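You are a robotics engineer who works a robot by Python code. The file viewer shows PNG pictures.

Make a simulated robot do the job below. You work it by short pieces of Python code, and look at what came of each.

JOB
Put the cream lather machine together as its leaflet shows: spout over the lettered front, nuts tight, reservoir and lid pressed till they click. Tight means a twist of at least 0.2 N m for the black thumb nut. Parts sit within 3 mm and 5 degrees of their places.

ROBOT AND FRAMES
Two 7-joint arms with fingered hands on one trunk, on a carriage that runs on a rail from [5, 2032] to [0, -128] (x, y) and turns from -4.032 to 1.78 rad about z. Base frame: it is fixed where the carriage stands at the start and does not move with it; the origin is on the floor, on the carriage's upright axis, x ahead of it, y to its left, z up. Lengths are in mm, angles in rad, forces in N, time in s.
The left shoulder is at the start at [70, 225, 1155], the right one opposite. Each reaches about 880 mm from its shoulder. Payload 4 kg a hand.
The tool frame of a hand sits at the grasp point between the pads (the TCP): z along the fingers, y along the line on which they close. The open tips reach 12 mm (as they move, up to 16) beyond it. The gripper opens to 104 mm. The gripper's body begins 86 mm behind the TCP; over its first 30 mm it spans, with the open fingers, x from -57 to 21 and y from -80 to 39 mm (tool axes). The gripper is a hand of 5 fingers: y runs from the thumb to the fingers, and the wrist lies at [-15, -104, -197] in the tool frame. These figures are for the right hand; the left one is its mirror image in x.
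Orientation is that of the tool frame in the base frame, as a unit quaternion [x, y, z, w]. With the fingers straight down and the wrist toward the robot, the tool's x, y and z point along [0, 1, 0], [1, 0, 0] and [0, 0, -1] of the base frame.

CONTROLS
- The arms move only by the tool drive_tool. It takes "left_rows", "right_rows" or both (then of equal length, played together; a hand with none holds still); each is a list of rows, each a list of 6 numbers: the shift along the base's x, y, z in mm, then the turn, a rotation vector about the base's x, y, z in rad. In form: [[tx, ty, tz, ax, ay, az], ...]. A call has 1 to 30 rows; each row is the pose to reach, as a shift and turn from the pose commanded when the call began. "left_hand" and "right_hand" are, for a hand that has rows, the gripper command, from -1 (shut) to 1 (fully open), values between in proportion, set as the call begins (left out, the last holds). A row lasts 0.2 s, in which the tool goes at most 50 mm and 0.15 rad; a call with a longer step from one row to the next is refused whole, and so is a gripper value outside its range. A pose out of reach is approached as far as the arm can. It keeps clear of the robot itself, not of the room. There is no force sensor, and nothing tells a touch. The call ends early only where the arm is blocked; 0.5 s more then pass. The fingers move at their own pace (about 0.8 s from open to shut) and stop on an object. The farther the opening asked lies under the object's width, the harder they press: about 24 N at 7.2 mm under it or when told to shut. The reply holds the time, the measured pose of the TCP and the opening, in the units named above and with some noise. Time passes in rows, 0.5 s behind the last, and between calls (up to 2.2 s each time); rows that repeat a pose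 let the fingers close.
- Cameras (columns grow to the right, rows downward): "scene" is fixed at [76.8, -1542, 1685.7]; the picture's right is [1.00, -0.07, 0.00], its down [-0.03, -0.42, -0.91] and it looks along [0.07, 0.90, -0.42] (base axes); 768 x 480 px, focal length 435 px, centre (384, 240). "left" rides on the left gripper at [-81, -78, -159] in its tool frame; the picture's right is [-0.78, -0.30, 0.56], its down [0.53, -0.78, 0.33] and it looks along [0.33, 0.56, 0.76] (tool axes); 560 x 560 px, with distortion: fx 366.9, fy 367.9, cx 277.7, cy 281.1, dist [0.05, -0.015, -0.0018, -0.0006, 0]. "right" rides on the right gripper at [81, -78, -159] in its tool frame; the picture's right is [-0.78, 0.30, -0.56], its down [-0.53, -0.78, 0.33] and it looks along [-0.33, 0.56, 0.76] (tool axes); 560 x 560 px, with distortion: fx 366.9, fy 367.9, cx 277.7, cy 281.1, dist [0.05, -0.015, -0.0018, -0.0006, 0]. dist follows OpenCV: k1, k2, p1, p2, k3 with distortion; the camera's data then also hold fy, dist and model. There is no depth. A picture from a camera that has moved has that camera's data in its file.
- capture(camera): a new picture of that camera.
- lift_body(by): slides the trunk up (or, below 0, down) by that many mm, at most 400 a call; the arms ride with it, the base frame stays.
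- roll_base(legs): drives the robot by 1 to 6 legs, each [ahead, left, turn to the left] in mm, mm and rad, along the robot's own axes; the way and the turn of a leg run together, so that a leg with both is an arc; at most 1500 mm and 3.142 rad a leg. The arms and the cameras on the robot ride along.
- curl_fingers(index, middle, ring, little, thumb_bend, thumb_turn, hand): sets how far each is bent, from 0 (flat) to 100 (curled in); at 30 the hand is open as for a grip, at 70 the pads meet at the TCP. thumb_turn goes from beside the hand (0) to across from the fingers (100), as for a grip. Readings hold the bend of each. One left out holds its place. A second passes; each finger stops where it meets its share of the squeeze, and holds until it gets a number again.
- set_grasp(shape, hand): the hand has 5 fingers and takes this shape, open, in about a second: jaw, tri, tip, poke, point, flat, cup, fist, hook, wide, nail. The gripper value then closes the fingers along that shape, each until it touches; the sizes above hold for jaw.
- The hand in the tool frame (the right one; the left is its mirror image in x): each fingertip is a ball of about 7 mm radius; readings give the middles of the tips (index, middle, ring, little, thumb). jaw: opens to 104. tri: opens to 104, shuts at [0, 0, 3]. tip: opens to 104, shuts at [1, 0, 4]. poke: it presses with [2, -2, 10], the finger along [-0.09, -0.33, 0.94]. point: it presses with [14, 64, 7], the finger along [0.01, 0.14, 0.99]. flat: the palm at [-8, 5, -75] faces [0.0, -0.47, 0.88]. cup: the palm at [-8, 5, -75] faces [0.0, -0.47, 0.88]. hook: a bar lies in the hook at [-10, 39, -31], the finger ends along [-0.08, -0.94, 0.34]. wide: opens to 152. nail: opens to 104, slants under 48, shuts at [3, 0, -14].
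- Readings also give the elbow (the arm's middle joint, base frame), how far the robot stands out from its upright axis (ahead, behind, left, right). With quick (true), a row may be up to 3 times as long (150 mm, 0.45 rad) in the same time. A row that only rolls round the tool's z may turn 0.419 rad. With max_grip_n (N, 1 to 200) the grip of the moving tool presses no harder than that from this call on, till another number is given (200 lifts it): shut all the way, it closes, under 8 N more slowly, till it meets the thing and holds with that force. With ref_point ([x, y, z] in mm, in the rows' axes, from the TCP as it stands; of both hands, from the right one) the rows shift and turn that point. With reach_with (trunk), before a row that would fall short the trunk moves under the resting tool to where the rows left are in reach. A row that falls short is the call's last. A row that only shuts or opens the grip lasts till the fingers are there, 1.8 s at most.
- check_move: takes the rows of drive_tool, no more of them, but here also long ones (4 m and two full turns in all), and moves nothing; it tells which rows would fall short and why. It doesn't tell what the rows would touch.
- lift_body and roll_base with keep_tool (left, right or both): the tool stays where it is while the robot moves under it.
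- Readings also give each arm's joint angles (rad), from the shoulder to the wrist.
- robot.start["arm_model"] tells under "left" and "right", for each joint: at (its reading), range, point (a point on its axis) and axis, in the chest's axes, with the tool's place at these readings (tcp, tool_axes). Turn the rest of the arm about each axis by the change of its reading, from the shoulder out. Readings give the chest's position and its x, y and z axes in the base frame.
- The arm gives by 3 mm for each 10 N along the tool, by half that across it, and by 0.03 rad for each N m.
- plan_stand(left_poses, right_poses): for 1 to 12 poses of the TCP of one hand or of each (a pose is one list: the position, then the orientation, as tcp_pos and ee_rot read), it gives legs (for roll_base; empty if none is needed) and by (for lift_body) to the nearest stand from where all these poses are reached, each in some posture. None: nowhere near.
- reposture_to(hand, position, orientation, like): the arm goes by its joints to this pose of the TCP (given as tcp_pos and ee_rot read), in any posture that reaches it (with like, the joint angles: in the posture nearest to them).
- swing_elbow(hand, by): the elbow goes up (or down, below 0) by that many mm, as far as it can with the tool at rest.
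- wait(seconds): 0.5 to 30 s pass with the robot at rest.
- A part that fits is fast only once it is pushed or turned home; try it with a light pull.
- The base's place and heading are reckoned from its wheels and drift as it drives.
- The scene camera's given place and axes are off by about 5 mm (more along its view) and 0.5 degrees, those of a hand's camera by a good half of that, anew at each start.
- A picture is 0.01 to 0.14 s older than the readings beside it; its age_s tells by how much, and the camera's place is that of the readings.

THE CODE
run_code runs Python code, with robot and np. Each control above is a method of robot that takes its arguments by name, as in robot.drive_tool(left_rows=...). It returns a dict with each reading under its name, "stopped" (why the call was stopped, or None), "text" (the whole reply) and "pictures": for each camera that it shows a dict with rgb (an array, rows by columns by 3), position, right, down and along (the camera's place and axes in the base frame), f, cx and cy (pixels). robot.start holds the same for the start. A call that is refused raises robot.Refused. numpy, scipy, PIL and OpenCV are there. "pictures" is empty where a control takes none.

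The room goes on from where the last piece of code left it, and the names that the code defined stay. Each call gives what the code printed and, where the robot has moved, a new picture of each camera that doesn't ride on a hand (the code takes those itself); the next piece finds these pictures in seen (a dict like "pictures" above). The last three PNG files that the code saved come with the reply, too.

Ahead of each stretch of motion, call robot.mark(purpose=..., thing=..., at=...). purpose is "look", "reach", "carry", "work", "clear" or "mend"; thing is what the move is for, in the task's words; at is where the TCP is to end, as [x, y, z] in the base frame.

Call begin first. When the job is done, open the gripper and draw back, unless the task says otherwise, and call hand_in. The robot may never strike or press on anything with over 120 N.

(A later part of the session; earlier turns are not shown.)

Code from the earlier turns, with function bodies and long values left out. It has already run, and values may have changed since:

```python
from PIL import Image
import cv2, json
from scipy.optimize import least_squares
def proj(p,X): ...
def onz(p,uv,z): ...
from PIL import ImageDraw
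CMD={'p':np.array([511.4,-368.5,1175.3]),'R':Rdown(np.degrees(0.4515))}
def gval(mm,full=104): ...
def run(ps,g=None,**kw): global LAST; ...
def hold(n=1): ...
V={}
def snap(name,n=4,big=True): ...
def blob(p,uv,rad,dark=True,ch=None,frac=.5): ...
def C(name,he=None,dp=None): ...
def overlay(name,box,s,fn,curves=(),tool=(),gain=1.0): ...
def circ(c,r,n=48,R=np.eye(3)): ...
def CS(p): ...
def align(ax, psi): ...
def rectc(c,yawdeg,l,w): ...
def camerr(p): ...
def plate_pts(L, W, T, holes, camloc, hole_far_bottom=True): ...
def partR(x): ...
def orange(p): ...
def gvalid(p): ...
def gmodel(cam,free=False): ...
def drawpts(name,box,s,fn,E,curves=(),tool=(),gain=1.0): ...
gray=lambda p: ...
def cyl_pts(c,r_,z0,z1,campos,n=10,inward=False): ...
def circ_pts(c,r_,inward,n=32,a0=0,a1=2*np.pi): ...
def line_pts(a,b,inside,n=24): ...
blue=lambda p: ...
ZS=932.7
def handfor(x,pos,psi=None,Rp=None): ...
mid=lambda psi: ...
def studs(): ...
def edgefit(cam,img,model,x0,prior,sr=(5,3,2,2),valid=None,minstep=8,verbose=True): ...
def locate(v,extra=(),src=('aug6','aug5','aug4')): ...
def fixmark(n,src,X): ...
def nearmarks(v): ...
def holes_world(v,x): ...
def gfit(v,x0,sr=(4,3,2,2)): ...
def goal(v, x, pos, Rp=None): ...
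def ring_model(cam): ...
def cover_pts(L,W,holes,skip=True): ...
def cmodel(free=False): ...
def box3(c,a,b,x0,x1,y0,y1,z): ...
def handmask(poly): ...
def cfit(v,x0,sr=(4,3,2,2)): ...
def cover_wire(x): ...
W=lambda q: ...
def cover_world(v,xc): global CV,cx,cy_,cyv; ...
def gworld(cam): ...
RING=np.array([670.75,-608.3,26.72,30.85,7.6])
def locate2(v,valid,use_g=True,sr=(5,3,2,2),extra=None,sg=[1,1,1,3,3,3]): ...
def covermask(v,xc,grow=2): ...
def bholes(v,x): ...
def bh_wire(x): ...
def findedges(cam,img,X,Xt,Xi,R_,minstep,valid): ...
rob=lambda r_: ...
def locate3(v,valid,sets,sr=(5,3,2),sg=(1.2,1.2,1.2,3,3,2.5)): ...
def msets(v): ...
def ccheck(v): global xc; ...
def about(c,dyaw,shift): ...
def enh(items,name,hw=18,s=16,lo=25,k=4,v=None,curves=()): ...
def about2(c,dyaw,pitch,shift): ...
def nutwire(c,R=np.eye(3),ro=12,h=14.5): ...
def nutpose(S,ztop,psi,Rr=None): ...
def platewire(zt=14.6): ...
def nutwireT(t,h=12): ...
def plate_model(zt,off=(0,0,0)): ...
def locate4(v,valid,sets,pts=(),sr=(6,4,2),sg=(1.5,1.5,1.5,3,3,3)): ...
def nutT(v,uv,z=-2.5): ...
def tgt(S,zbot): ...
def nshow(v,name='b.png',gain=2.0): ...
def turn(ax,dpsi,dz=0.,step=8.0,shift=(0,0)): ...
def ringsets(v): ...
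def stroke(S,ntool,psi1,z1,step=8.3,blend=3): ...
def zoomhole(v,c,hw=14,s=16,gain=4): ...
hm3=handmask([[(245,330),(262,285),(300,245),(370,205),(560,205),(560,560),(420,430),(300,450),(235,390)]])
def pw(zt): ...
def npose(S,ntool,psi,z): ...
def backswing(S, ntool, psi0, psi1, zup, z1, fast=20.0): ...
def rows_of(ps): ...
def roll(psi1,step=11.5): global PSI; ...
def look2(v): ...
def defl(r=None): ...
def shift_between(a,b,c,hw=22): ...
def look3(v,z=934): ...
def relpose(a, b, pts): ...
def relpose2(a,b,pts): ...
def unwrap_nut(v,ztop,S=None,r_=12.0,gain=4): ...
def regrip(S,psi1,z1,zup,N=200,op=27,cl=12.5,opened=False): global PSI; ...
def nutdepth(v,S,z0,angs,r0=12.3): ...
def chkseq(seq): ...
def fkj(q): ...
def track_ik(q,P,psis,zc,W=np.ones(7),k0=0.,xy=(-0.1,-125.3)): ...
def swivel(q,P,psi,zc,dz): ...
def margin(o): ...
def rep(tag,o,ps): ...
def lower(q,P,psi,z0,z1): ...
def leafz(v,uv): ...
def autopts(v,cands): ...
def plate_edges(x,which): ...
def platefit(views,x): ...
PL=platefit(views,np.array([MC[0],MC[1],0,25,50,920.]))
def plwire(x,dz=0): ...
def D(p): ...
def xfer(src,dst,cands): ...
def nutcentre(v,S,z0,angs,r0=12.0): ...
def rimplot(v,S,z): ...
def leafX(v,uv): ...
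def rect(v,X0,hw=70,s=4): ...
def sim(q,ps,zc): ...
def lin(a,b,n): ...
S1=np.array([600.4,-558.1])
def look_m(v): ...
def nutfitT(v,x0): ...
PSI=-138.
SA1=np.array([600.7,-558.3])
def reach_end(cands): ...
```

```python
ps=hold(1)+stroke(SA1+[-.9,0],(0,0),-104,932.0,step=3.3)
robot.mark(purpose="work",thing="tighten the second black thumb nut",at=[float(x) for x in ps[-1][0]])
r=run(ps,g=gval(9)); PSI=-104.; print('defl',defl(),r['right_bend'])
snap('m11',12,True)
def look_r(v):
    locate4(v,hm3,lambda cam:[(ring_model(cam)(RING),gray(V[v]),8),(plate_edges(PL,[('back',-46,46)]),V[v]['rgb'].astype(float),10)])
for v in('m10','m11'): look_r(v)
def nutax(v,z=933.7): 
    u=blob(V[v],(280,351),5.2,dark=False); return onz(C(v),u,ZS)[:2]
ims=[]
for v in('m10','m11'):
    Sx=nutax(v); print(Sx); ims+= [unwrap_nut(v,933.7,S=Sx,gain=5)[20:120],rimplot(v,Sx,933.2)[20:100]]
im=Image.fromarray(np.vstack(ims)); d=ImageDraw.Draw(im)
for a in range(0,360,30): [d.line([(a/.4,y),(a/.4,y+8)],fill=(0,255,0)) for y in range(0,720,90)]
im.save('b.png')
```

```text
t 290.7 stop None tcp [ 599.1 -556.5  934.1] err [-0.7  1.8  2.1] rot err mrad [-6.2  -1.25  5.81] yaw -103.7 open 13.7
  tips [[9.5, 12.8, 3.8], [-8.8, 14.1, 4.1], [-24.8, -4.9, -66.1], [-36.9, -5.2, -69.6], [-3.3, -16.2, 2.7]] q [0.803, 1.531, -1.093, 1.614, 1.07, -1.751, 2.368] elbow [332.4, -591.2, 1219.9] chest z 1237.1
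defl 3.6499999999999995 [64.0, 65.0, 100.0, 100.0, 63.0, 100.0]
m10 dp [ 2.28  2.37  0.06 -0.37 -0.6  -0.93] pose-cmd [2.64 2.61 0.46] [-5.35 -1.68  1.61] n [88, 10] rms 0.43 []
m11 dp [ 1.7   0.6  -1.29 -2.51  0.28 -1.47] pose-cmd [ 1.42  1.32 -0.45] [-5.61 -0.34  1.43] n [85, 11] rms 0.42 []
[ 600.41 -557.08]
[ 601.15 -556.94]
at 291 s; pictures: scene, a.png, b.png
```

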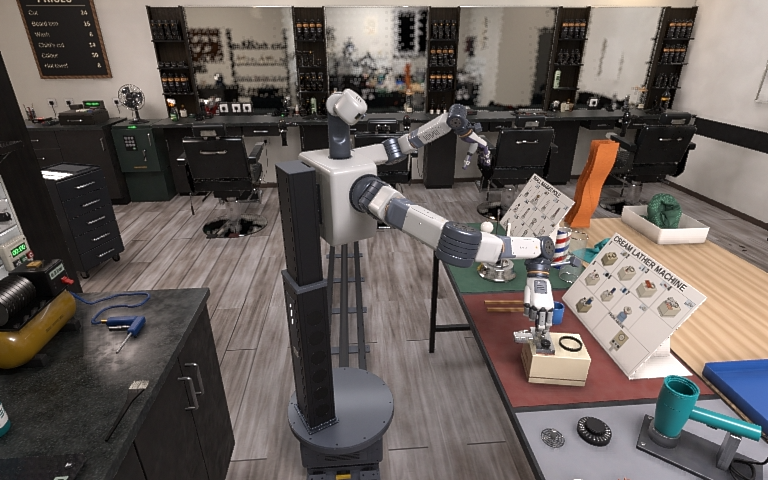

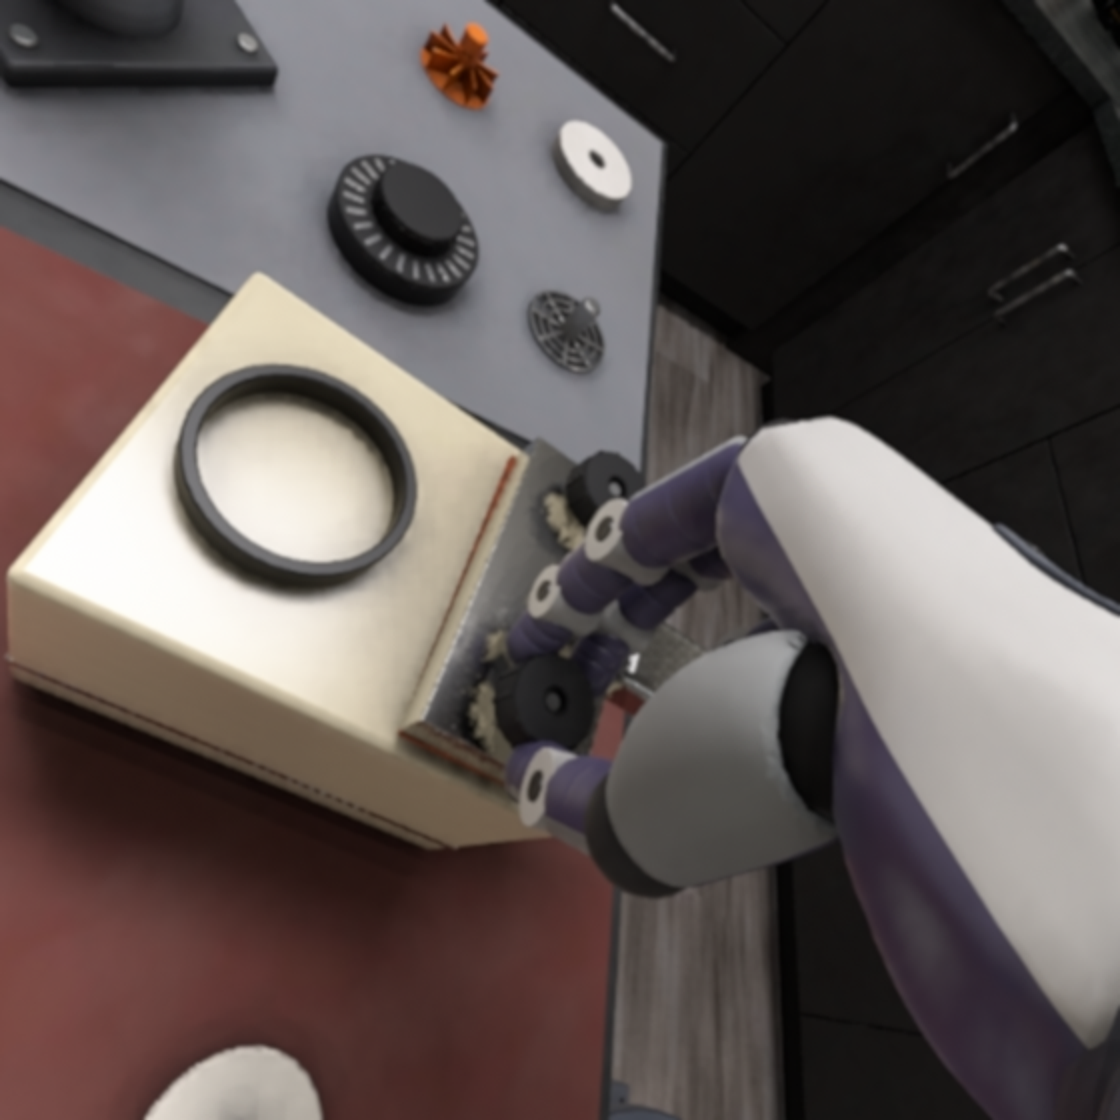

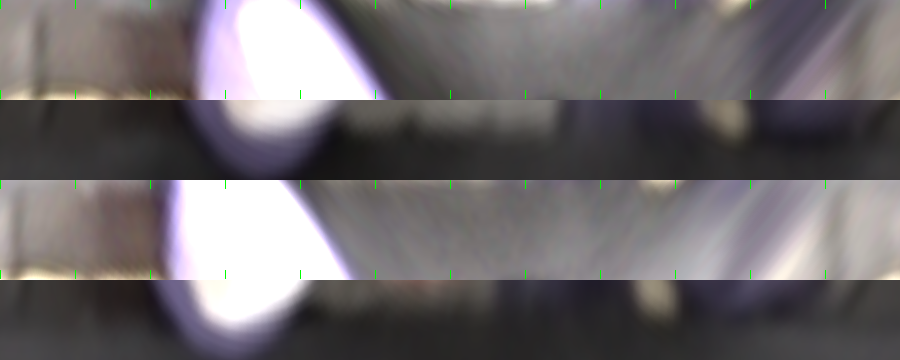

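```python
ps=stroke(SA1+[-.6,0],(0,0),-130,932.0,step=4.4)
t=robot.check_move(right_rows=rows_of(ps))['text']; assert 'every row' in t,t
r=run(ps); PSI=-130.; print('defl',defl(),r['right_bend'])
snap('m12',12,True); look_r('m12')
def ribs(vs,fn='b.png',S=None):
    ims=[]
    for v in vs:
        Sx=nutax(v) if S is None else S; print(v,Sx); ims+= [unwrap_nut(v,933.7,S=Sx,gain=5)[20:120],rimplot(v,Sx,933.2)[20:100]]
    A=np.vstack(ims); A=np.roll(A,225,axis=1)
    im=Image.fromarray(A); d=ImageDraw.Draw(im)
    for a in range(0,360,30): [d.line([(a/.4,y),(a/.4,y+8)],fill=(0,255,0)) for y in range(0,900,90)]
    im.save(fn)
ribs(('m10','m11','m12'))
```

```text
t 292.6 stop None tcp [ 601.4 -558.1  932.9] err [1.3 0.2 0.9] rot err mrad [ 0.    0.   11.01] yaw -129.4 open 13.7
  tips [[9.5, 13.1, 4.4], [-8.9, 15.2, 4.8], [-24.8, -4.9, -66.1], [-36.9, -5.2, -69.6], [1.1, -16.1, 2.9]] q [0.838, 1.412, -1.031, 1.388, 1.197, -1.943, 2.635] elbow [362.2, -569.2, 1196.1] chest z 1237.1
defl -0.8000000000000003 [65.0, 64.0, 100.0, 100.0, 63.0, 100.0]
m12 dp [ 2.02  0.59 -1.04 -0.93  0.64  1.21] pose-cmd [ 2.54  0.67 -0.68] [-0.93  0.64  6.71] n [75, 11] rms 0.37 []
m10 [ 600.41 -557.08]
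m11 [ 601.15 -556.94]
m12 [ 601.23 -557.35]
at 293 s; pictures: scene, a.png, b.png
```

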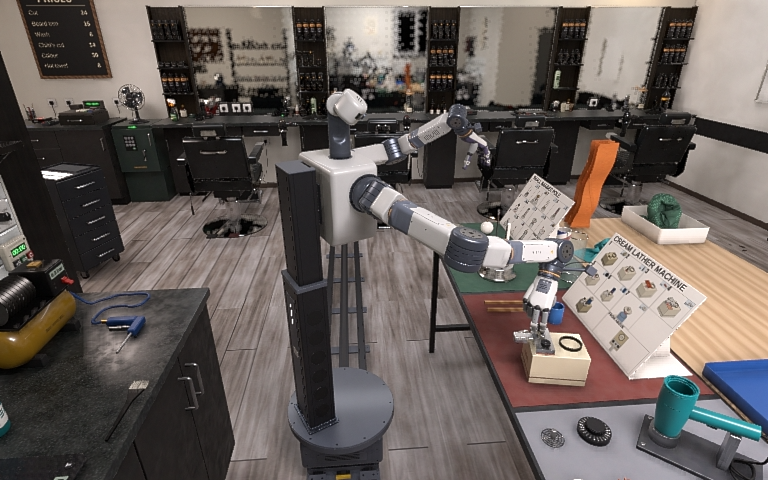

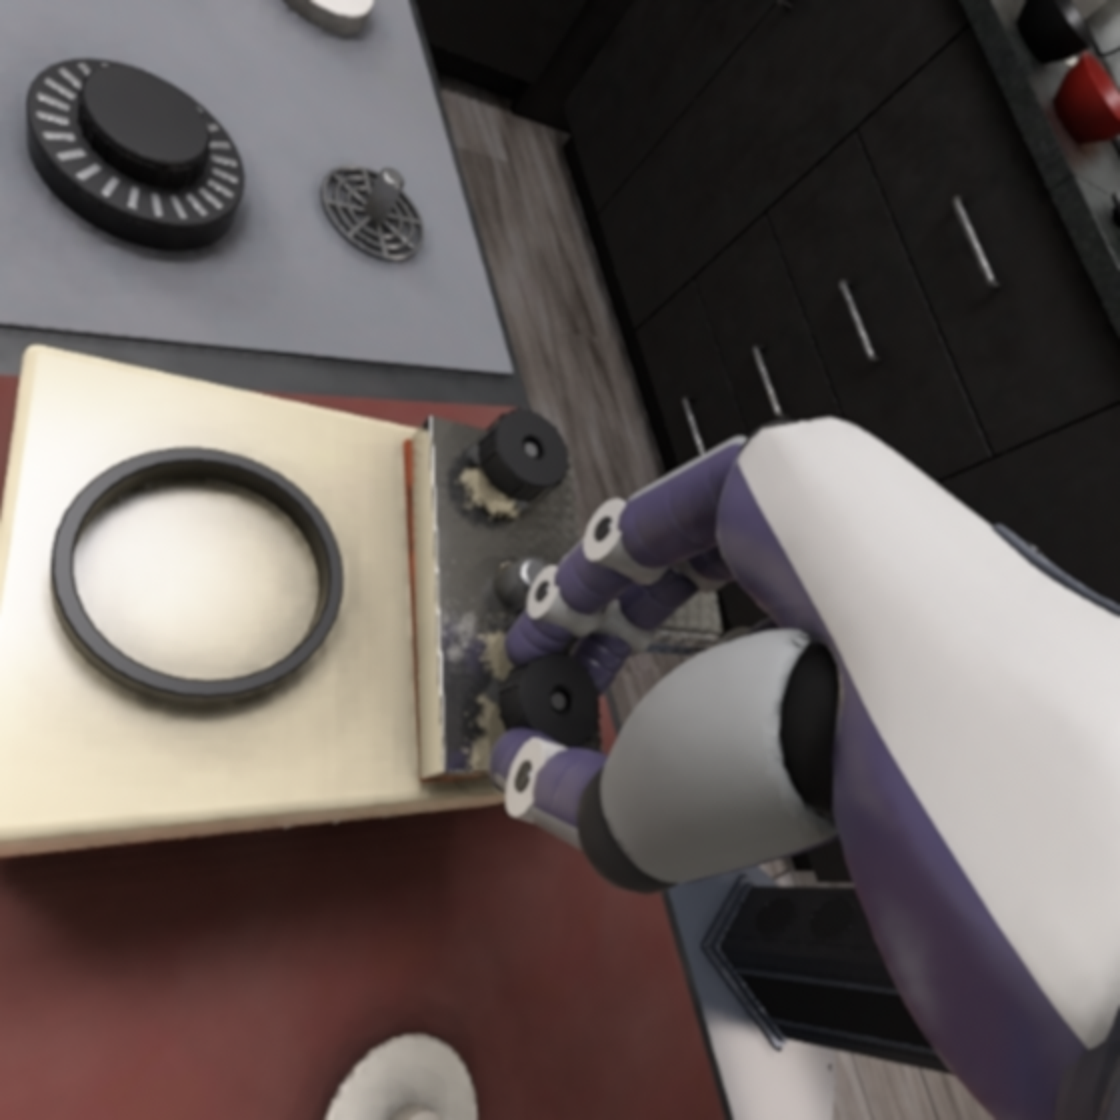

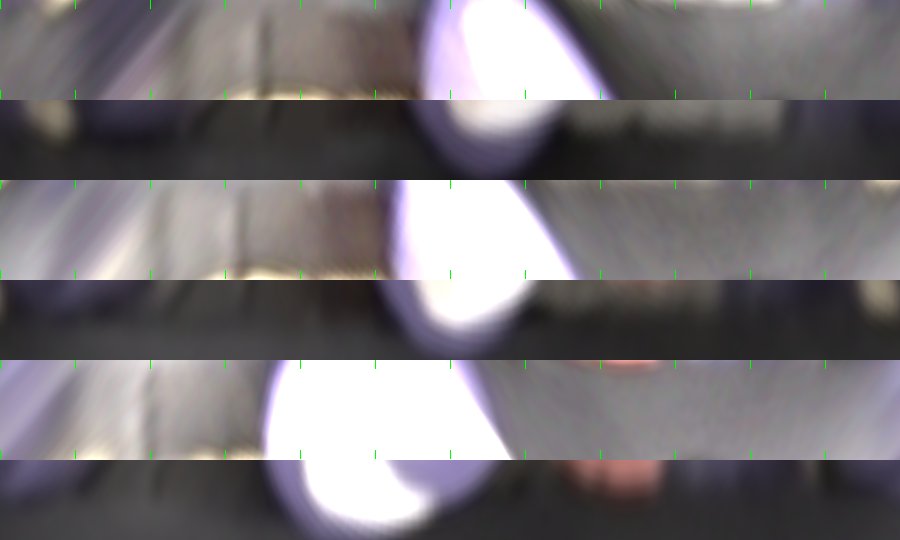

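```python
robot.mark(purpose="reach",thing="second black thumb nut, fresh hold to check it",at=[float(x) for x in CMD['p']])
r=run(hold(2),g=gval(27))
snap('m13',12,False); look_r('m13')
c12=[((22,180),902.3),((204,222),904),((212,386),904),((20,410),902.3),((60,235),908),((150,245),908),((165,315),908),((45,325),908),((100,345),908),((265,222),930),((186,105),812),((100,105),818),((40,100),818),((60,45),830),((250,185),806),((190,522),815),((30,300),908),((100,226),908)]
relpose2('m12','m13',c12)
ribs(('m11','m12','m13'),S=np.array([601.15,-557.2]))
```

```text
t 294.1 stop None tcp [ 600.1 -556.4  932.1] err [0.  1.9 0.1] rot err mrad [-0.68 -1.88  0.25] yaw -130.0 open 28.3
  tips [[9.1, 21.3, 4.8], [-7.9, 20.7, 3.9], [-25.2, -6.4, -55.6], [-37.4, -8.0, -64.3], [0.1, -22.0, 2.6]] q [0.836, 1.412, -1.031, 1.388, 1.203, -1.944, 2.644] elbow [362.0, -571.8, 1194.6] chest z 1237.1
m13 dp [ 1.45 -0.11 -0.76 -1.67  1.13 -1.26] pose-cmd [ 1.45  0.65 -0.72] [-2.01  0.19 -1.13] n [73, 12] rms 0.37 []
move [-0.99  0.05 -0.02 -0.37  0.81 -8.66] sd [0.04 0.04 0.08 0.28 0.47 0.22] n 17 res [[0.03, -0.0], [0.05, -0.01], [0.01, -0.1], [-0.45, 0.1], [-0.09, -0.38], [-0.1, 0.32], [0.19, 0.05], [0.85, -0.06], [-0.01, -0.09], [-0.01, -0.07], [0.11, 0.01], [0.09, 0.05], [-0.02, -0.03], [-0.07, 0.01], [-0.31, 0.19], [0.07, 0.19], [-0.71, -0.28]]
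m11 [ 601.15 -557.2 ]
m12 [ 601.15 -557.2 ]
m13 [ 601.15 -557.2 ]
at 294 s; pictures: scene, b.png
```

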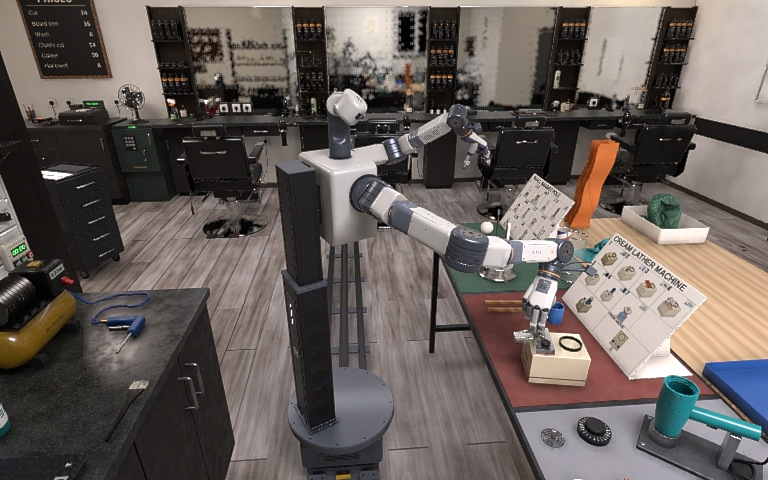

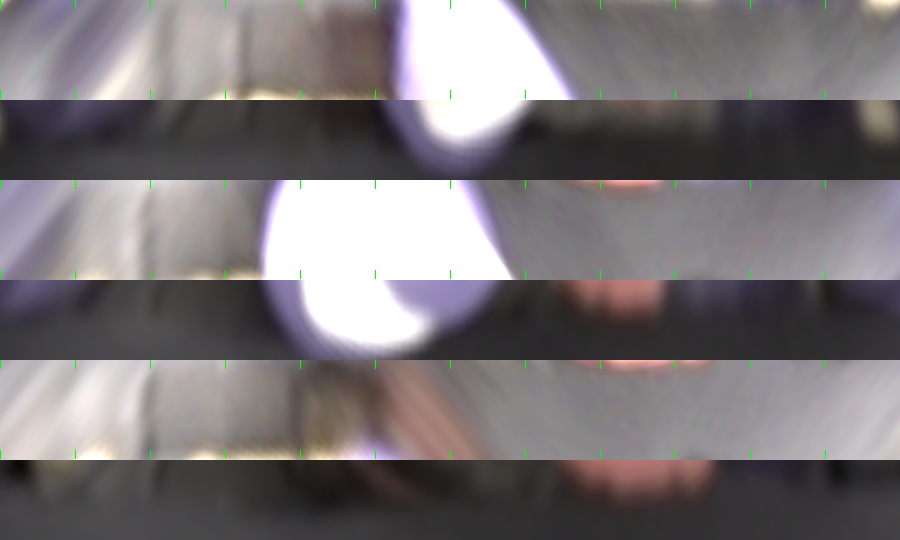

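```python
SAx=SA1+[-.8,0]
ps=[npose(SAx,(0,0),-130+34*u,932.0) for u in (.15,.38,.62,.85,1)]
robot.mark(purpose="reach",thing="second black thumb nut, fresh hold to tighten it",at=[float(x) for x in ps[-1][0]])
r=run(ps); PSI=-96.
r=run(hold(2),g=gval(6.5))
ps=stroke(SA1+[-.6,0],(0,0),-130,932.0,step=4.3)
robot.mark(purpose="work",thing="tighten the second black thumb nut",at=[float(x) for x in ps[-1][0]])
r=run(ps); PSI=-130.; print('defl',defl(),r['right_bend'])
snap('m14',12,False); look_r('m14')
relpose2('m14','m13',c12)
ribs(('m12','m13','m14'),S=np.array([601.15,-557.2]))
overlay('m14',(220,290,340,410),8,'a.png',[],[],gain=2.2)
```

```text
t 295.5 stop None tcp [ 600.4 -556.3  932.5] err [0.5 2.  0.5] rot err mrad [-3.78  4.2   0.71] yaw -96.0 open 28.3
  tips [[9.1, 21.3, 4.8], [-7.9, 20.7, 3.9], [-25.1, -7.4, -55.2], [-36.8, -8.1, -61.9], [0.1, -22.0, 2.6]] q [0.761, 1.566, -1.073, 1.667, 1.035, -1.682, 2.281] elbow [329.6, -595.3, 1228.7] chest z 1237.1
t 296.7 stop None tcp [ 600.  -556.2  933. ] err [0.1 2.1 1. ] rot err mrad [-1.89  2.1   2.71] yaw -95.8 open 16.7
  tips [[7.8, 14.3, 3.8], [-10.0, 15.3, 3.3], [-25.1, -6.9, -61.6], [-35.7, -6.6, -68.2], [-1.2, -15.3, 1.8]] q [0.761, 1.566, -1.073, 1.667, 1.035, -1.681, 2.281] elbow [329.6, -595.3, 1228.7] chest z 1235.4
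t 298.8 stop None tcp [ 602.6 -558.6  932.2] err [ 2.5 -0.3  0.2] rot err mrad [-3.25 -3.07  6.57] yaw -129.6 open 16.8
  tips [[9.0, 11.4, 2.5], [-7.1, 17.0, 3.2], [-25.2, -5.1, -65.5], [-37.1, -6.0, -70.2], [-1.8, -15.3, 1.8]] q [0.848, 1.412, -1.049, 1.381, 1.197, -1.934, 2.641] elbow [359.9, -571.4, 1199.4] chest z 1237.8
defl 2.75 [69.0, 63.0, 100.0, 100.0, 62.0, 100.0]
m14 dp [ 0.45 -1.17 -1.7   0.05 -0.78 -0.24] pose-cmd [ 1.45 -1.29 -1.62] [-1.57 -2.31  3.05] n [43, 0] rms 0.71 []
move [-3.13  1.58  0.83  1.26  3.11 -5.76] sd [0.03 0.03 0.08 0.26 0.39 0.18] n 18 res [[0.07, 0.03], [-0.15, -0.01], [0.23, 0.05], [-8.42, 0.84], [0.7, -0.14], [-0.25, -0.24], [-0.02, 0.05], [0.06, 0.2], [0.06, 0.01], [-0.05, -0.01], [0.01, -0.06], [0.03, 0.05], [-0.04, 0.03], [0.06, 0.05], [-0.12, -0.08], [-0.03, -0.12], [-0.28, -0.47], [0.69, -0.01]]
m12 [ 601.15 -557.2 ]
m13 [ 601.15 -557.2 ]
m14 [ 601.15 -557.2 ]
at 299 s; pictures: scene, b.png, a.png
```

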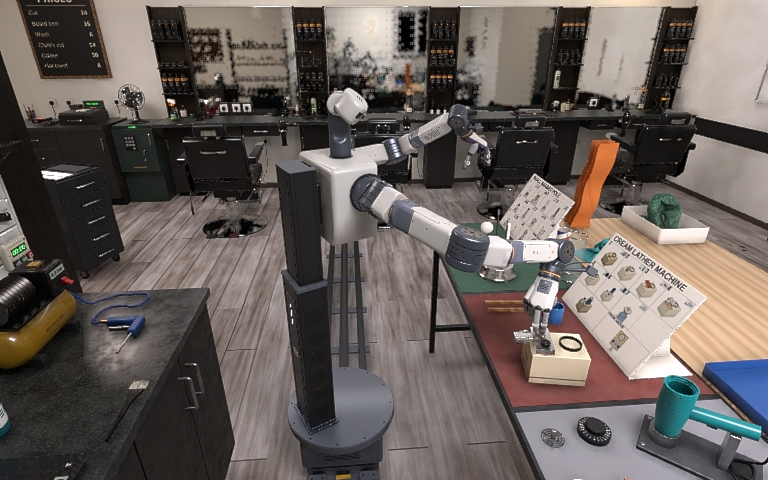

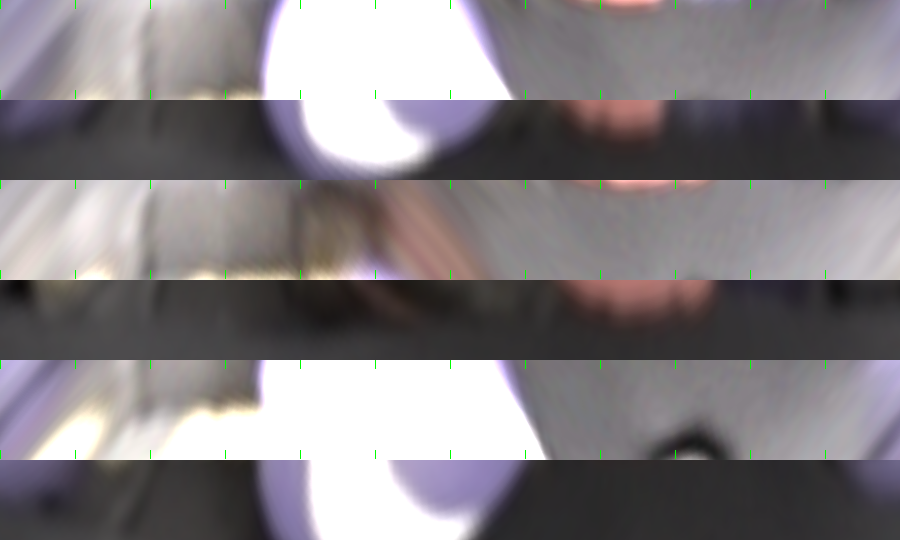

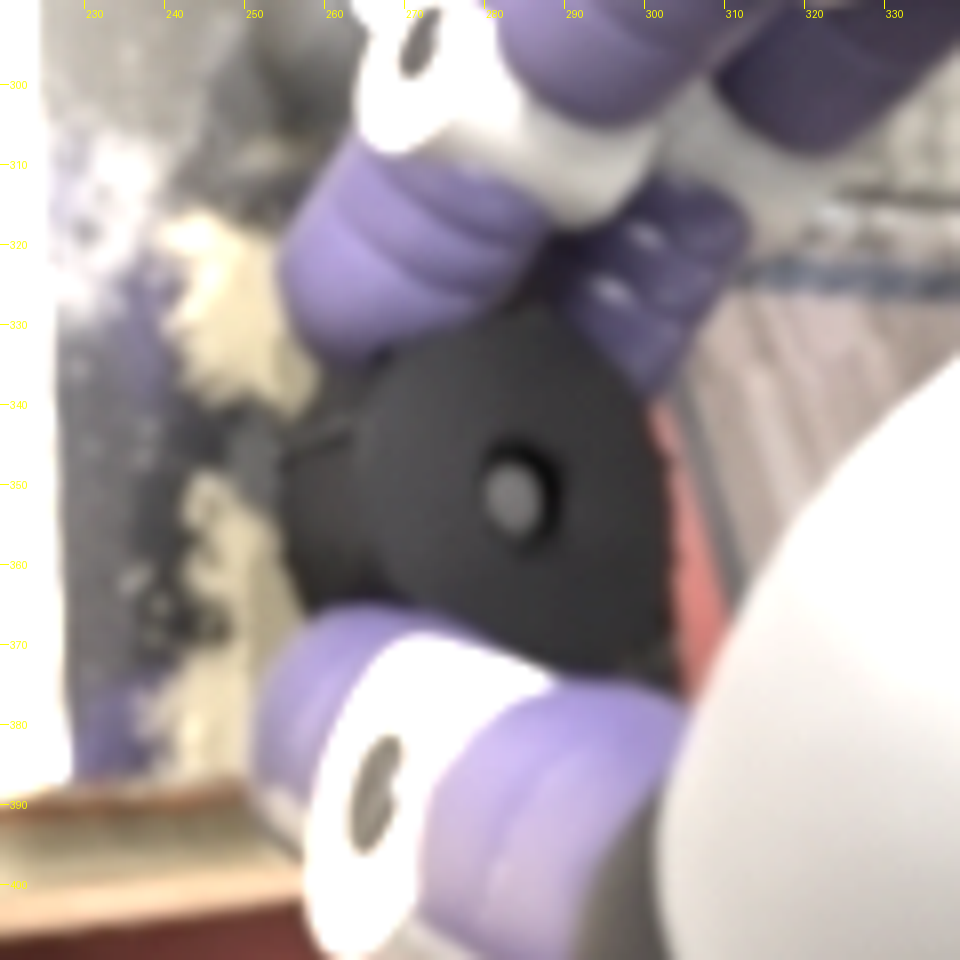

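```python
robot.mark(purpose="clear",thing="second black thumb nut",at=[float(x) for x in CMD['p']])
r=run(hold(2),g=gval(30))
snap('m15',16,False); look_r('m15')
relpose2('m14','m15',c12)
ribs(('m13','m15'),S=np.array([601.15,-557.2]))
Image.fromarray(np.hstack([zoomhole(v,blob(V[v],(278,351),5.2,dark=False),gain=4,s=8,hw=34) for v in('m13','m15')])).save('a.png')
Image.fromarray(V['m15']['rgb']).resize((1120,1120),Image.BICUBIC).save('c.png')
```

```text
t 300.4 stop None tcp [ 602.  -556.6  933.6] err [1.9 1.7 1.6] rot err mrad [-1.2   2.56  0.25] yaw -130.0 open 31.4
  tips [[8.9, 21.2, 3.9], [-8.3, 21.9, 4.1], [-25.0, -6.7, -57.4], [-37.1, -8.2, -61.9], [0.5, -22.7, 2.8]] q [0.846, 1.41, -1.047, 1.381, 1.204, -1.937, 2.646] elbow [361.6, -568.2, 1202.1] chest z 1238.3
m15 dp [ 1.52 -0.19 -1.19 -2.28  1.07 -2.25] pose-cmd [ 2.28  0.49 -0.55] [-2.87  2.35 -2.13] n [78, 12] rms 0.41 []
move [-2.28  1.61  0.91  1.04  2.42 -8.31] sd [0.04 0.03 0.09 0.27 0.45 0.22] n 18 res [[0.06, -0.02], [-0.02, -0.06], [0.22, 0.03], [-9.88, 0.82], [-0.11, 0.13], [-0.45, -0.46], [0.06, -0.38], [0.22, 0.29], [0.37, -0.05], [-0.07, 0.01], [0.05, 0.01], [0.07, 0.03], [-0.01, 0.04], [0.03, 0.02], [-0.13, -0.04], [-0.29, -0.1], [-0.14, -0.01], [0.19, -0.05]]
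m13 [ 601.15 -557.2 ]
m15 [ 601.15 -557.2 ]
at 300 s; pictures: scene, b.png, a.png, c.png
```

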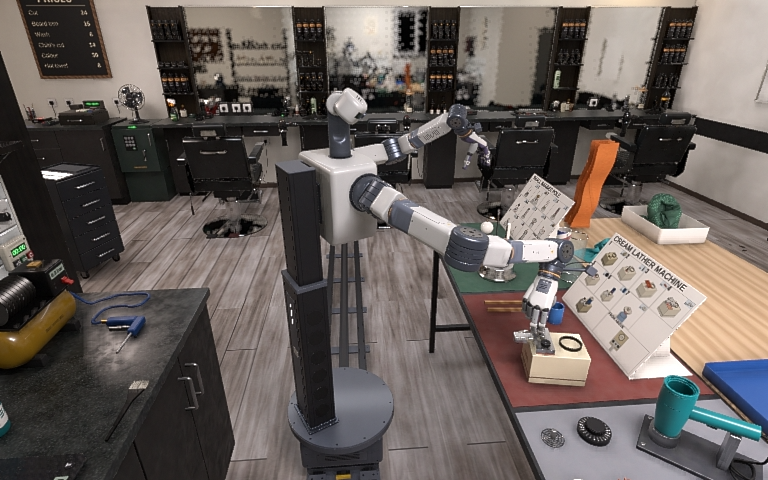

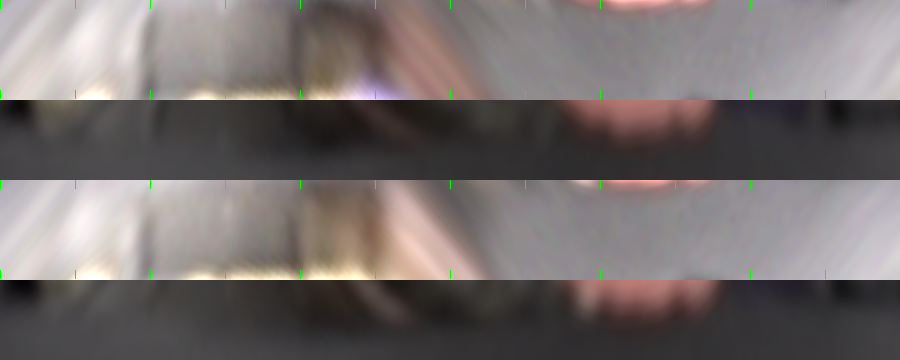

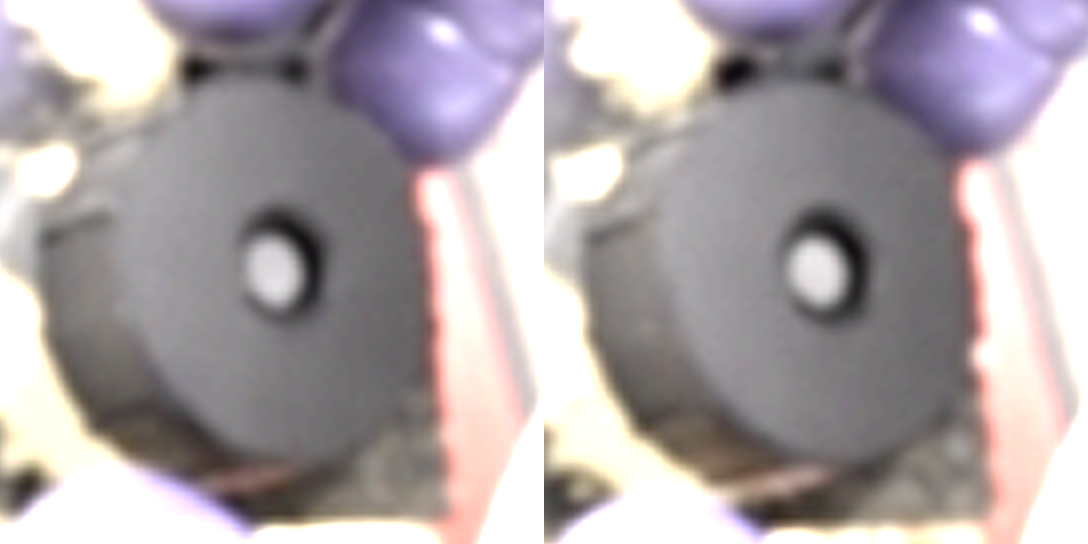

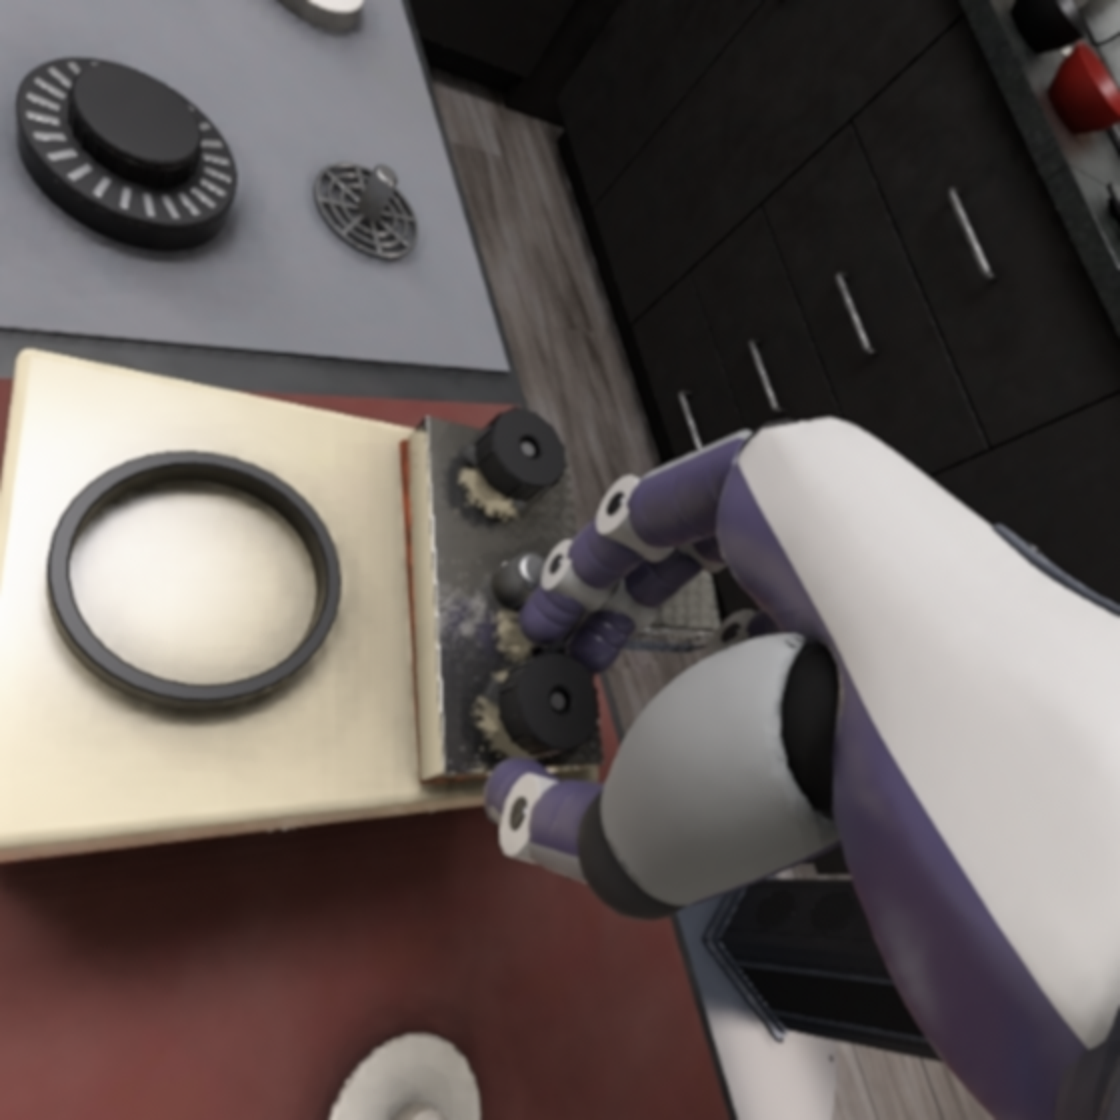

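```python
RS=np.array([752,-352,865.]); LD=np.array([612,-440,815.])
def views_of(X,margin=35):
    out=[]
    for v in V:
        if v=='S' or V[v]['rgb'].shape[0]!=560: continue
        try: c=C(v)
        except Exception: continue
        dv=c['position']-X; u=proj(c,X[None])[0]; dist=np.linalg.norm(dv)
        if -dv@c['along']>0.5*dist and margin<u[0]<560-margin and margin<u[1]<560-margin and hm3(u[None],None)[0]: out.append((v,round(dist),round(np.degrees(np.arcsin(dv[2]/dist))),round(np.degrees(np.arctan2(dv[1],dv[0]))),u.round()))
    return out
vr=views_of(RS); print([(a,b,c,d) for a,b,c,d,e in vr]); vl=views_of(LD); print([(a,b,c,d) for a,b,c,d,e in vl])
def tiles(vs,X,mm=60,size=280,gain=1.3,curves=()):
    T_=[]
    for v in vs:
        c=C(v); u=proj(c,X[None])[0]; hw=mm*367/((X-c['position'])@c['along']); t=(np.arange(size)+.5)/size*2*hw-hw; A,B=np.meshgrid(t+u[0],t+u[1])
        a=np.clip(cv2.remap(V[v]['rgb'].astype(np.float32),A.astype(np.float32),B.astype(np.float32),cv2.INTER_CUBIC)*gain,0,255).astype(np.uint8)
        im=Image.fromarray(a); d=ImageDraw.Draw(im); d.text((3,3),v,fill=(255,255,0))
        for cu in curves: d.line([tuple(q) for q in (proj(c,cu)-u+hw)/(2*hw)*size],fill=(0,255,0))
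        T_.append(np.array(im))
    n=int(1120//size)
    while len(T_)%n: T_.append(np.zeros_like(T_[0]))
    return Image.fromarray(np.vstack([np.hstack(T_[i:i+n]) for i in range(0,len(T_),n)]))
tiles([x[0] for x in sorted(vr,key=lambda x:x[1])][:16],RS-[0,0,28]).save('a.png')
tiles([x[0] for x in sorted(vl,key=lambda x:x[1])][:16],LD,mm=42).save('b.png')
```

```text
[('R1', 580, 54, 176), ('aug1', 345, 48, 159), ('R0', 666, 45, -179), ('aug2', 287, 38, 158), ('aug3', 286, 37, 158), ('g0', 455, 40, -139), ('g0b', 455, 40, -139), ('h2', 320, 22, 143), ('h3', 320, 22, 143), ('n1', 330, 25, 170), ('n2', 318, 20, 169), ('n3', 318, 20, 169), ('t4', 487, 29, -128)]
[('R1', 567, 66, 151), ('R0', 621, 56, 167), ('g0', 390, 61, -131), ('g0b', 390, 61, -131), ('h6', 329, 35, 104), ('h7', 324, 34, 104), ('h10', 325, 34, 104), ('i0', 410, 49, 104), ('i1', 322, 38, 77), ('i2', 317, 37, 77), ('i2b', 306, 34, 77), ('i3', 306, 34, 77), ('i4', 318, 38, 77), ('t4', 398, 46, -116)]
at 300 s; pictures: a.png, b.png
```

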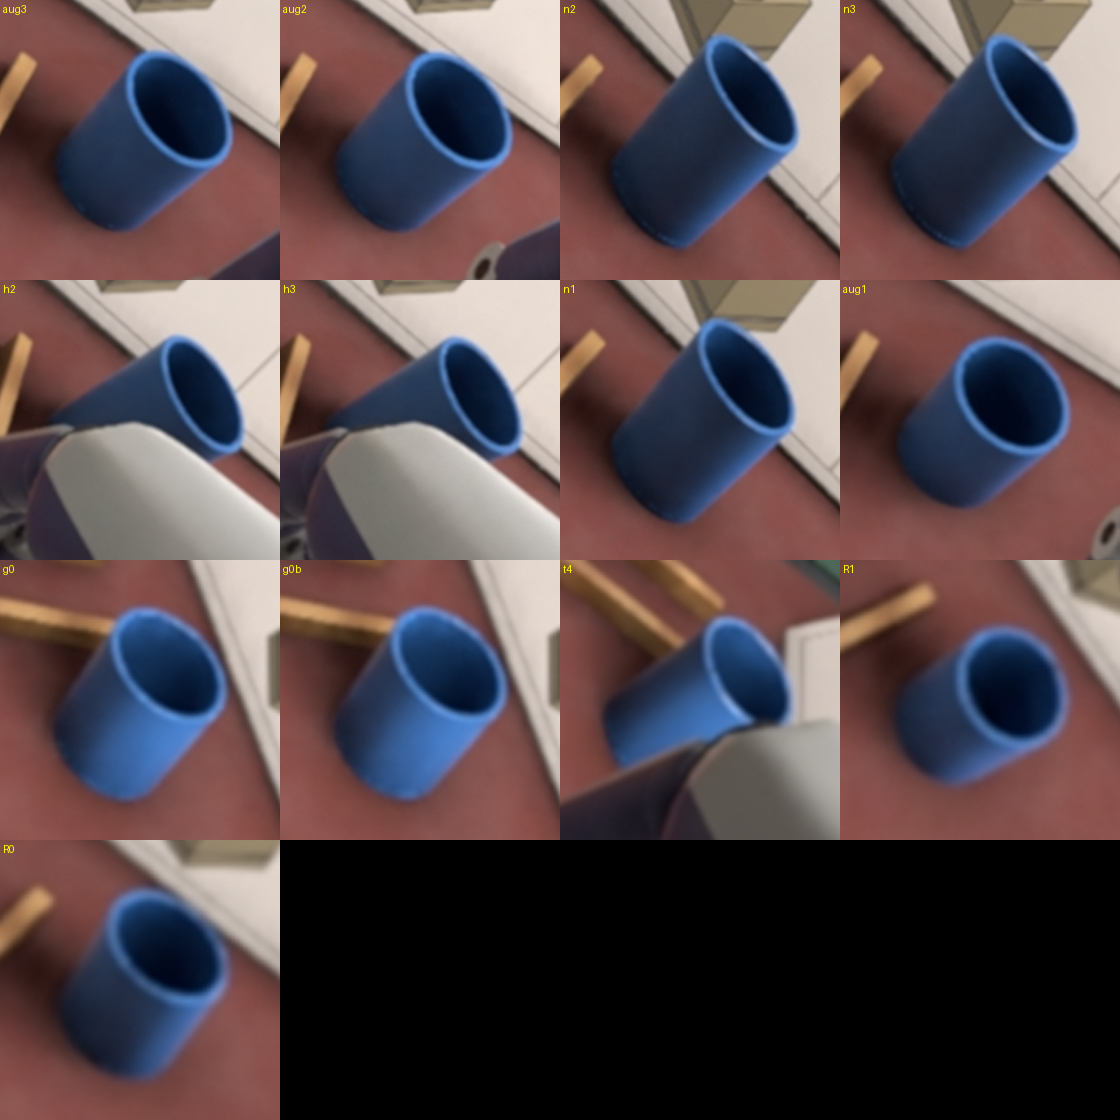

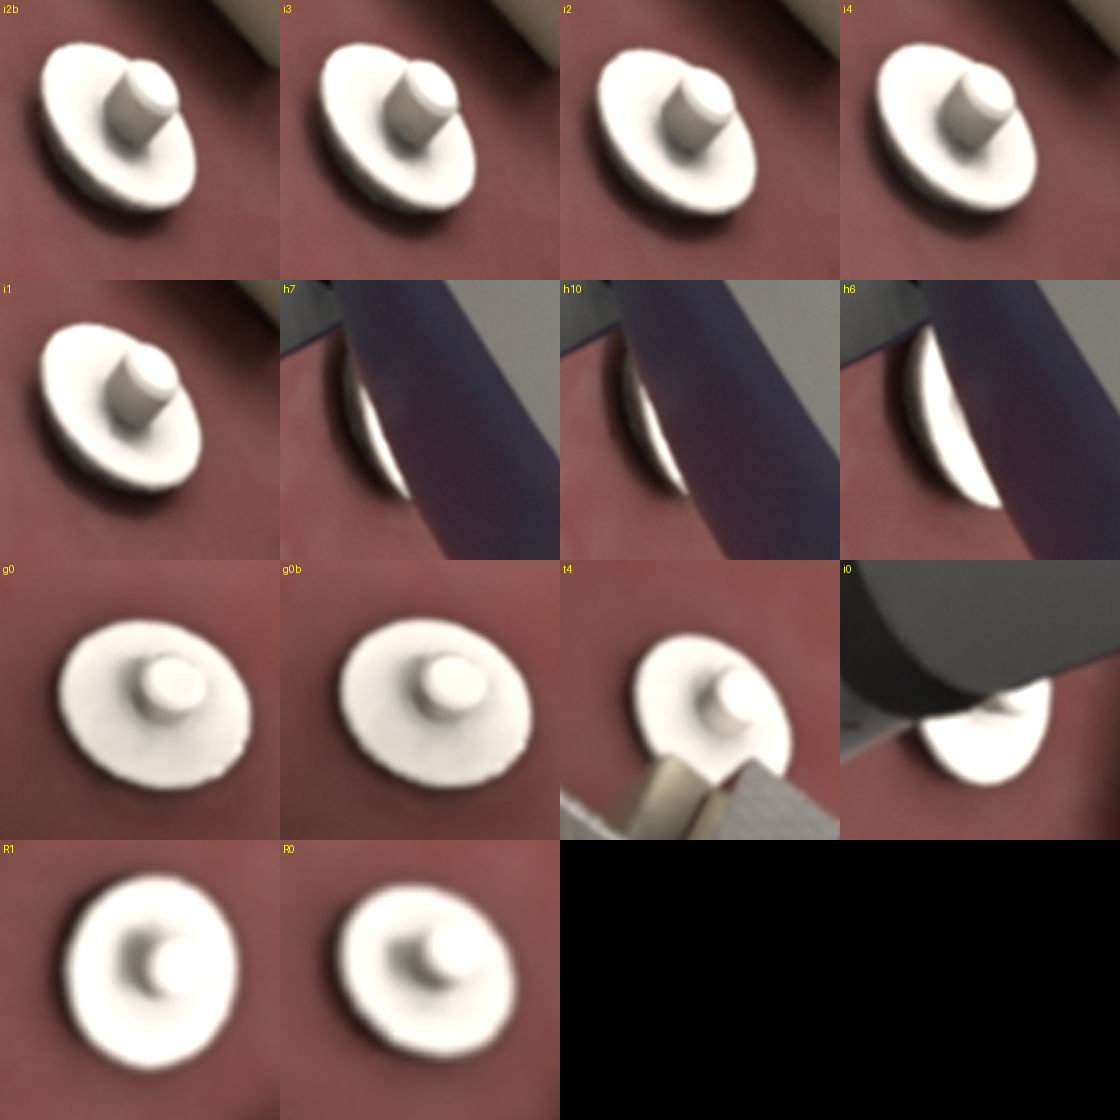

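```python
def cylsil(cam,c,r_,z0,z1,n=28):
    # silhouette of an upright cylinder: far half of top rim, near half of bottom rim, two sides
    toc=(cam['position'][:2]-np.array(c[:2])); az=np.arctan2(toc[1],toc[0]); out=[]
    out.append(circ_pts([c[0],c[1],z1],r_,True,n,az+np.radians(100),az+np.radians(260)))
    out.append(circ_pts([c[0],c[1],z0],r_,True,n,az-np.radians(80),az+np.radians(80)))
    if z1-z0>8: out.append(cyl_pts(c,r_,z0+.1*(z1-z0),z1-.1*(z1-z0),cam['position'],n=10))
    return [np.concatenate([o[i] for o in out]) for i in range(3)]
def multifit(views,model,x,img,srs=(6,4,2.5,2),minstep=10,valid=hm3,prior=None):
    x=np.array(x,float)
    for R_ in srs:
        DD=[]
        for v in views:
            X,Xt,Xi=model(C(v),x); ok,E,n=findedges(C(v),img(V[v]),X,Xt,Xi,R_,minstep,valid); DD.append((v,ok,E,n))
        f=lambda y:np.concatenate([((proj(C(v),model(C(v),y)[0])-E)*n).sum(1)[ok]/.5 for v,ok,E,n in DD]+([prior(y)] if prior else []))
        S=least_squares(f,x,loss='soft_l1'); x=S.x
    print(x.round(2),'sd',np.sqrt(np.diag(np.linalg.pinv(S.jac.T@S.jac))).round(2),'rms',round(.5*np.sqrt(np.mean(S.fun**2)),2),[int(d[1].sum()) for d in DD]); return x
blue=lambda p:(p['rgb'][...,2].astype(float)-p['rgb'][...,0])
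RES=multifit(['aug1','aug2','n1','n2','g0','t4','h2'],lambda cam,x:cylsil(cam,x[:2],x[2],x[3],x[4]),[752,-352,26,806,868],blue,srs=(8,5,3,2))
print('single views, z0,z1,r fixed:')
for v in ['aug1','aug2','n1','g0','t4','R1']: multifit([v],lambda cam,x:cylsil(cam,x[:2],RES[2],RES[3],RES[4]),RES[:2],blue,srs=(4,2))
cv_=[circ([RES[0],RES[1],RES[4]],RES[2]),circ([RES[0],RES[1],RES[4]],RES[2]-3),circ([RES[0],RES[1],RES[3]],RES[2])]
tiles(['aug2','n2','g0','aug1'],np.r_[RES[:2],838],mm=50,size=560,curves=cv_).save('a.png')
def lidm(cam,x):
    toc=(cam['position'][:2]-x[:2]); az=np.arctan2(toc[1],toc[0])
    return circ_pts([x[0],x[1],x[3]],x[2],True,48)
LID=multifit(['g0','i1','i3','t4','R1','m6','m10','m7'],lidm,[612,-440,28,813],gray,minstep=25,valid=lambda E,n:hm3(E,n)&(E.min(1)>5)&(E.max(1)<555))
cv_=[circ([LID[0],LID[1],LID[3]],LID[2]),circ([LID[0],LID[1],LID[3]-3],LID[2]),circ([LID[0],LID[1],LID[3]],9),circ([LID[0],LID[1],LID[3]+16],9)]
tiles(['i3','g0','m6','t4'],np.r_[LID[:2],818],mm=36,size=560,curves=cv_,gain=1.0).save('b.png')
```

```text
Traceback (most recent call last):
  File "code145", line 18, in <module>
    RES=multifit(['aug1','aug2','n1','n2','g0','t4','h2'],lambda cam,x:cylsil(cam,x[:2],x[2],x[3],x[4]),[752,-352,26,806,868],blue,srs=(8,5,3,2))
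  File "code145", line 15, in multifit
    S=least_squares(f,x,loss='soft_l1'); x=S.x
  File "code145", line 14, in <lambda>
    f=lambda y:np.concatenate([((proj(C(v),model(C(v),y)[0])-E)*n).sum(1)[ok]/.5 for v,ok,E,n in DD]+([prior(y)] if prior else []))
                                 ~~~~~~~~~~~~~~~~~~~~~~~~~~~^~
ValueError: operands could not be broadcast together with shapes (56,2) (76,2)
at 300 s; pictures: none, as the robot has not moved
```

```python
def cylsil(cam,c,r_,z0,z1,n=28,sides=True):
    toc=(cam['position'][:2]-np.array(c[:2])); az=np.arctan2(toc[1],toc[0]); out=[]
    out.append(circ_pts([c[0],c[1],z1],r_,True,n,az+np.radians(100),az+np.radians(260)))
    out.append(circ_pts([c[0],c[1],z0],r_,True,n,az-np.radians(80),az+np.radians(80)))
    if sides: out.append(cyl_pts(c,r_,z0+.1*(z1-z0),z1-.1*(z1-z0),cam['position'],n=10))
    return [np.concatenate([o[i] for o in out]) for i in range(3)]
x0=np.array([752,-352,26,806,868.])
RES=multifit(['aug1','aug2','n1','n2','g0','t4','h2'],lambda cam,x:cylsil(cam,x[:2],x[2],x[3],x[4]),x0,blue,srs=(8,5,3,2),prior=lambda y:(y-x0)/5)
print('single views, z0,z1,r fixed:')
for v in ['aug1','aug2','n1','g0','t4','R1']: multifit([v],lambda cam,x:cylsil(cam,x[:2],RES[2],RES[3],RES[4]),RES[:2],blue,srs=(4,2))
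cv_=[circ([RES[0],RES[1],RES[4]],RES[2]),circ([RES[0],RES[1],RES[4]],RES[2]-3),circ([RES[0],RES[1],RES[3]],RES[2])]
tiles(['aug2','n2','g0','aug1'],np.r_[RES[:2],838],mm=50,size=560,curves=cv_).save('a.png')
def lidm(cam,x): return circ_pts([x[0],x[1],x[3]],x[2],True,48)
l0=np.array([612,-440,28,813.])
LID=multifit(['g0','i1','i3','t4','R1','m6','m10','m7'],lidm,l0,gray,minstep=25,valid=lambda E,n:hm3(E,n)&(E.min(1)>5)&(E.max(1)<555),prior=lambda y:(y-l0)/5)
cv_=[circ([LID[0],LID[1],LID[3]],LID[2]),circ([LID[0],LID[1],LID[3]-3],LID[2]),circ([LID[0],LID[1],LID[3]],9),circ([LID[0],LID[1],LID[3]+16],9)]
tiles(['i3','g0','m6','t4'],np.r_[LID[:2],818],mm=36,size=560,curves=cv_,gain=1.0).save('b.png')
```

```text
[ 751.03 -354.68   25.82  805.54  864.4 ] sd [0.12 0.06 0.08 0.14 0.09] rms 0.39 [56, 56, 56, 56, 56, 37, 23]
single views, z0,z1,r fixed:
[ 750.97 -354.47] sd [0.11 0.13] rms 0.23 [56]
[ 750.65 -354.5 ] sd [0.11 0.1 ] rms 0.24 [56]
[ 751.17 -354.4 ] sd [0.13 0.11] rms 0.16 [56]
[ 751.25 -354.72] sd [0.15 0.14] rms 0.17 [56]
[ 752.34 -356.01] sd [0.22 0.25] rms 0.14 [36]
[ 751.22 -354.5 ] sd [0.21 0.23] rms 0.15 [40]
[ 617.87 -441.65   27.17  814.18] sd [0.06 0.06 0.04 0.08] rms 0.71 [48, 44, 43, 35, 48, 24, 5, 18]
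at 300 s; pictures: a.png, b.png
```

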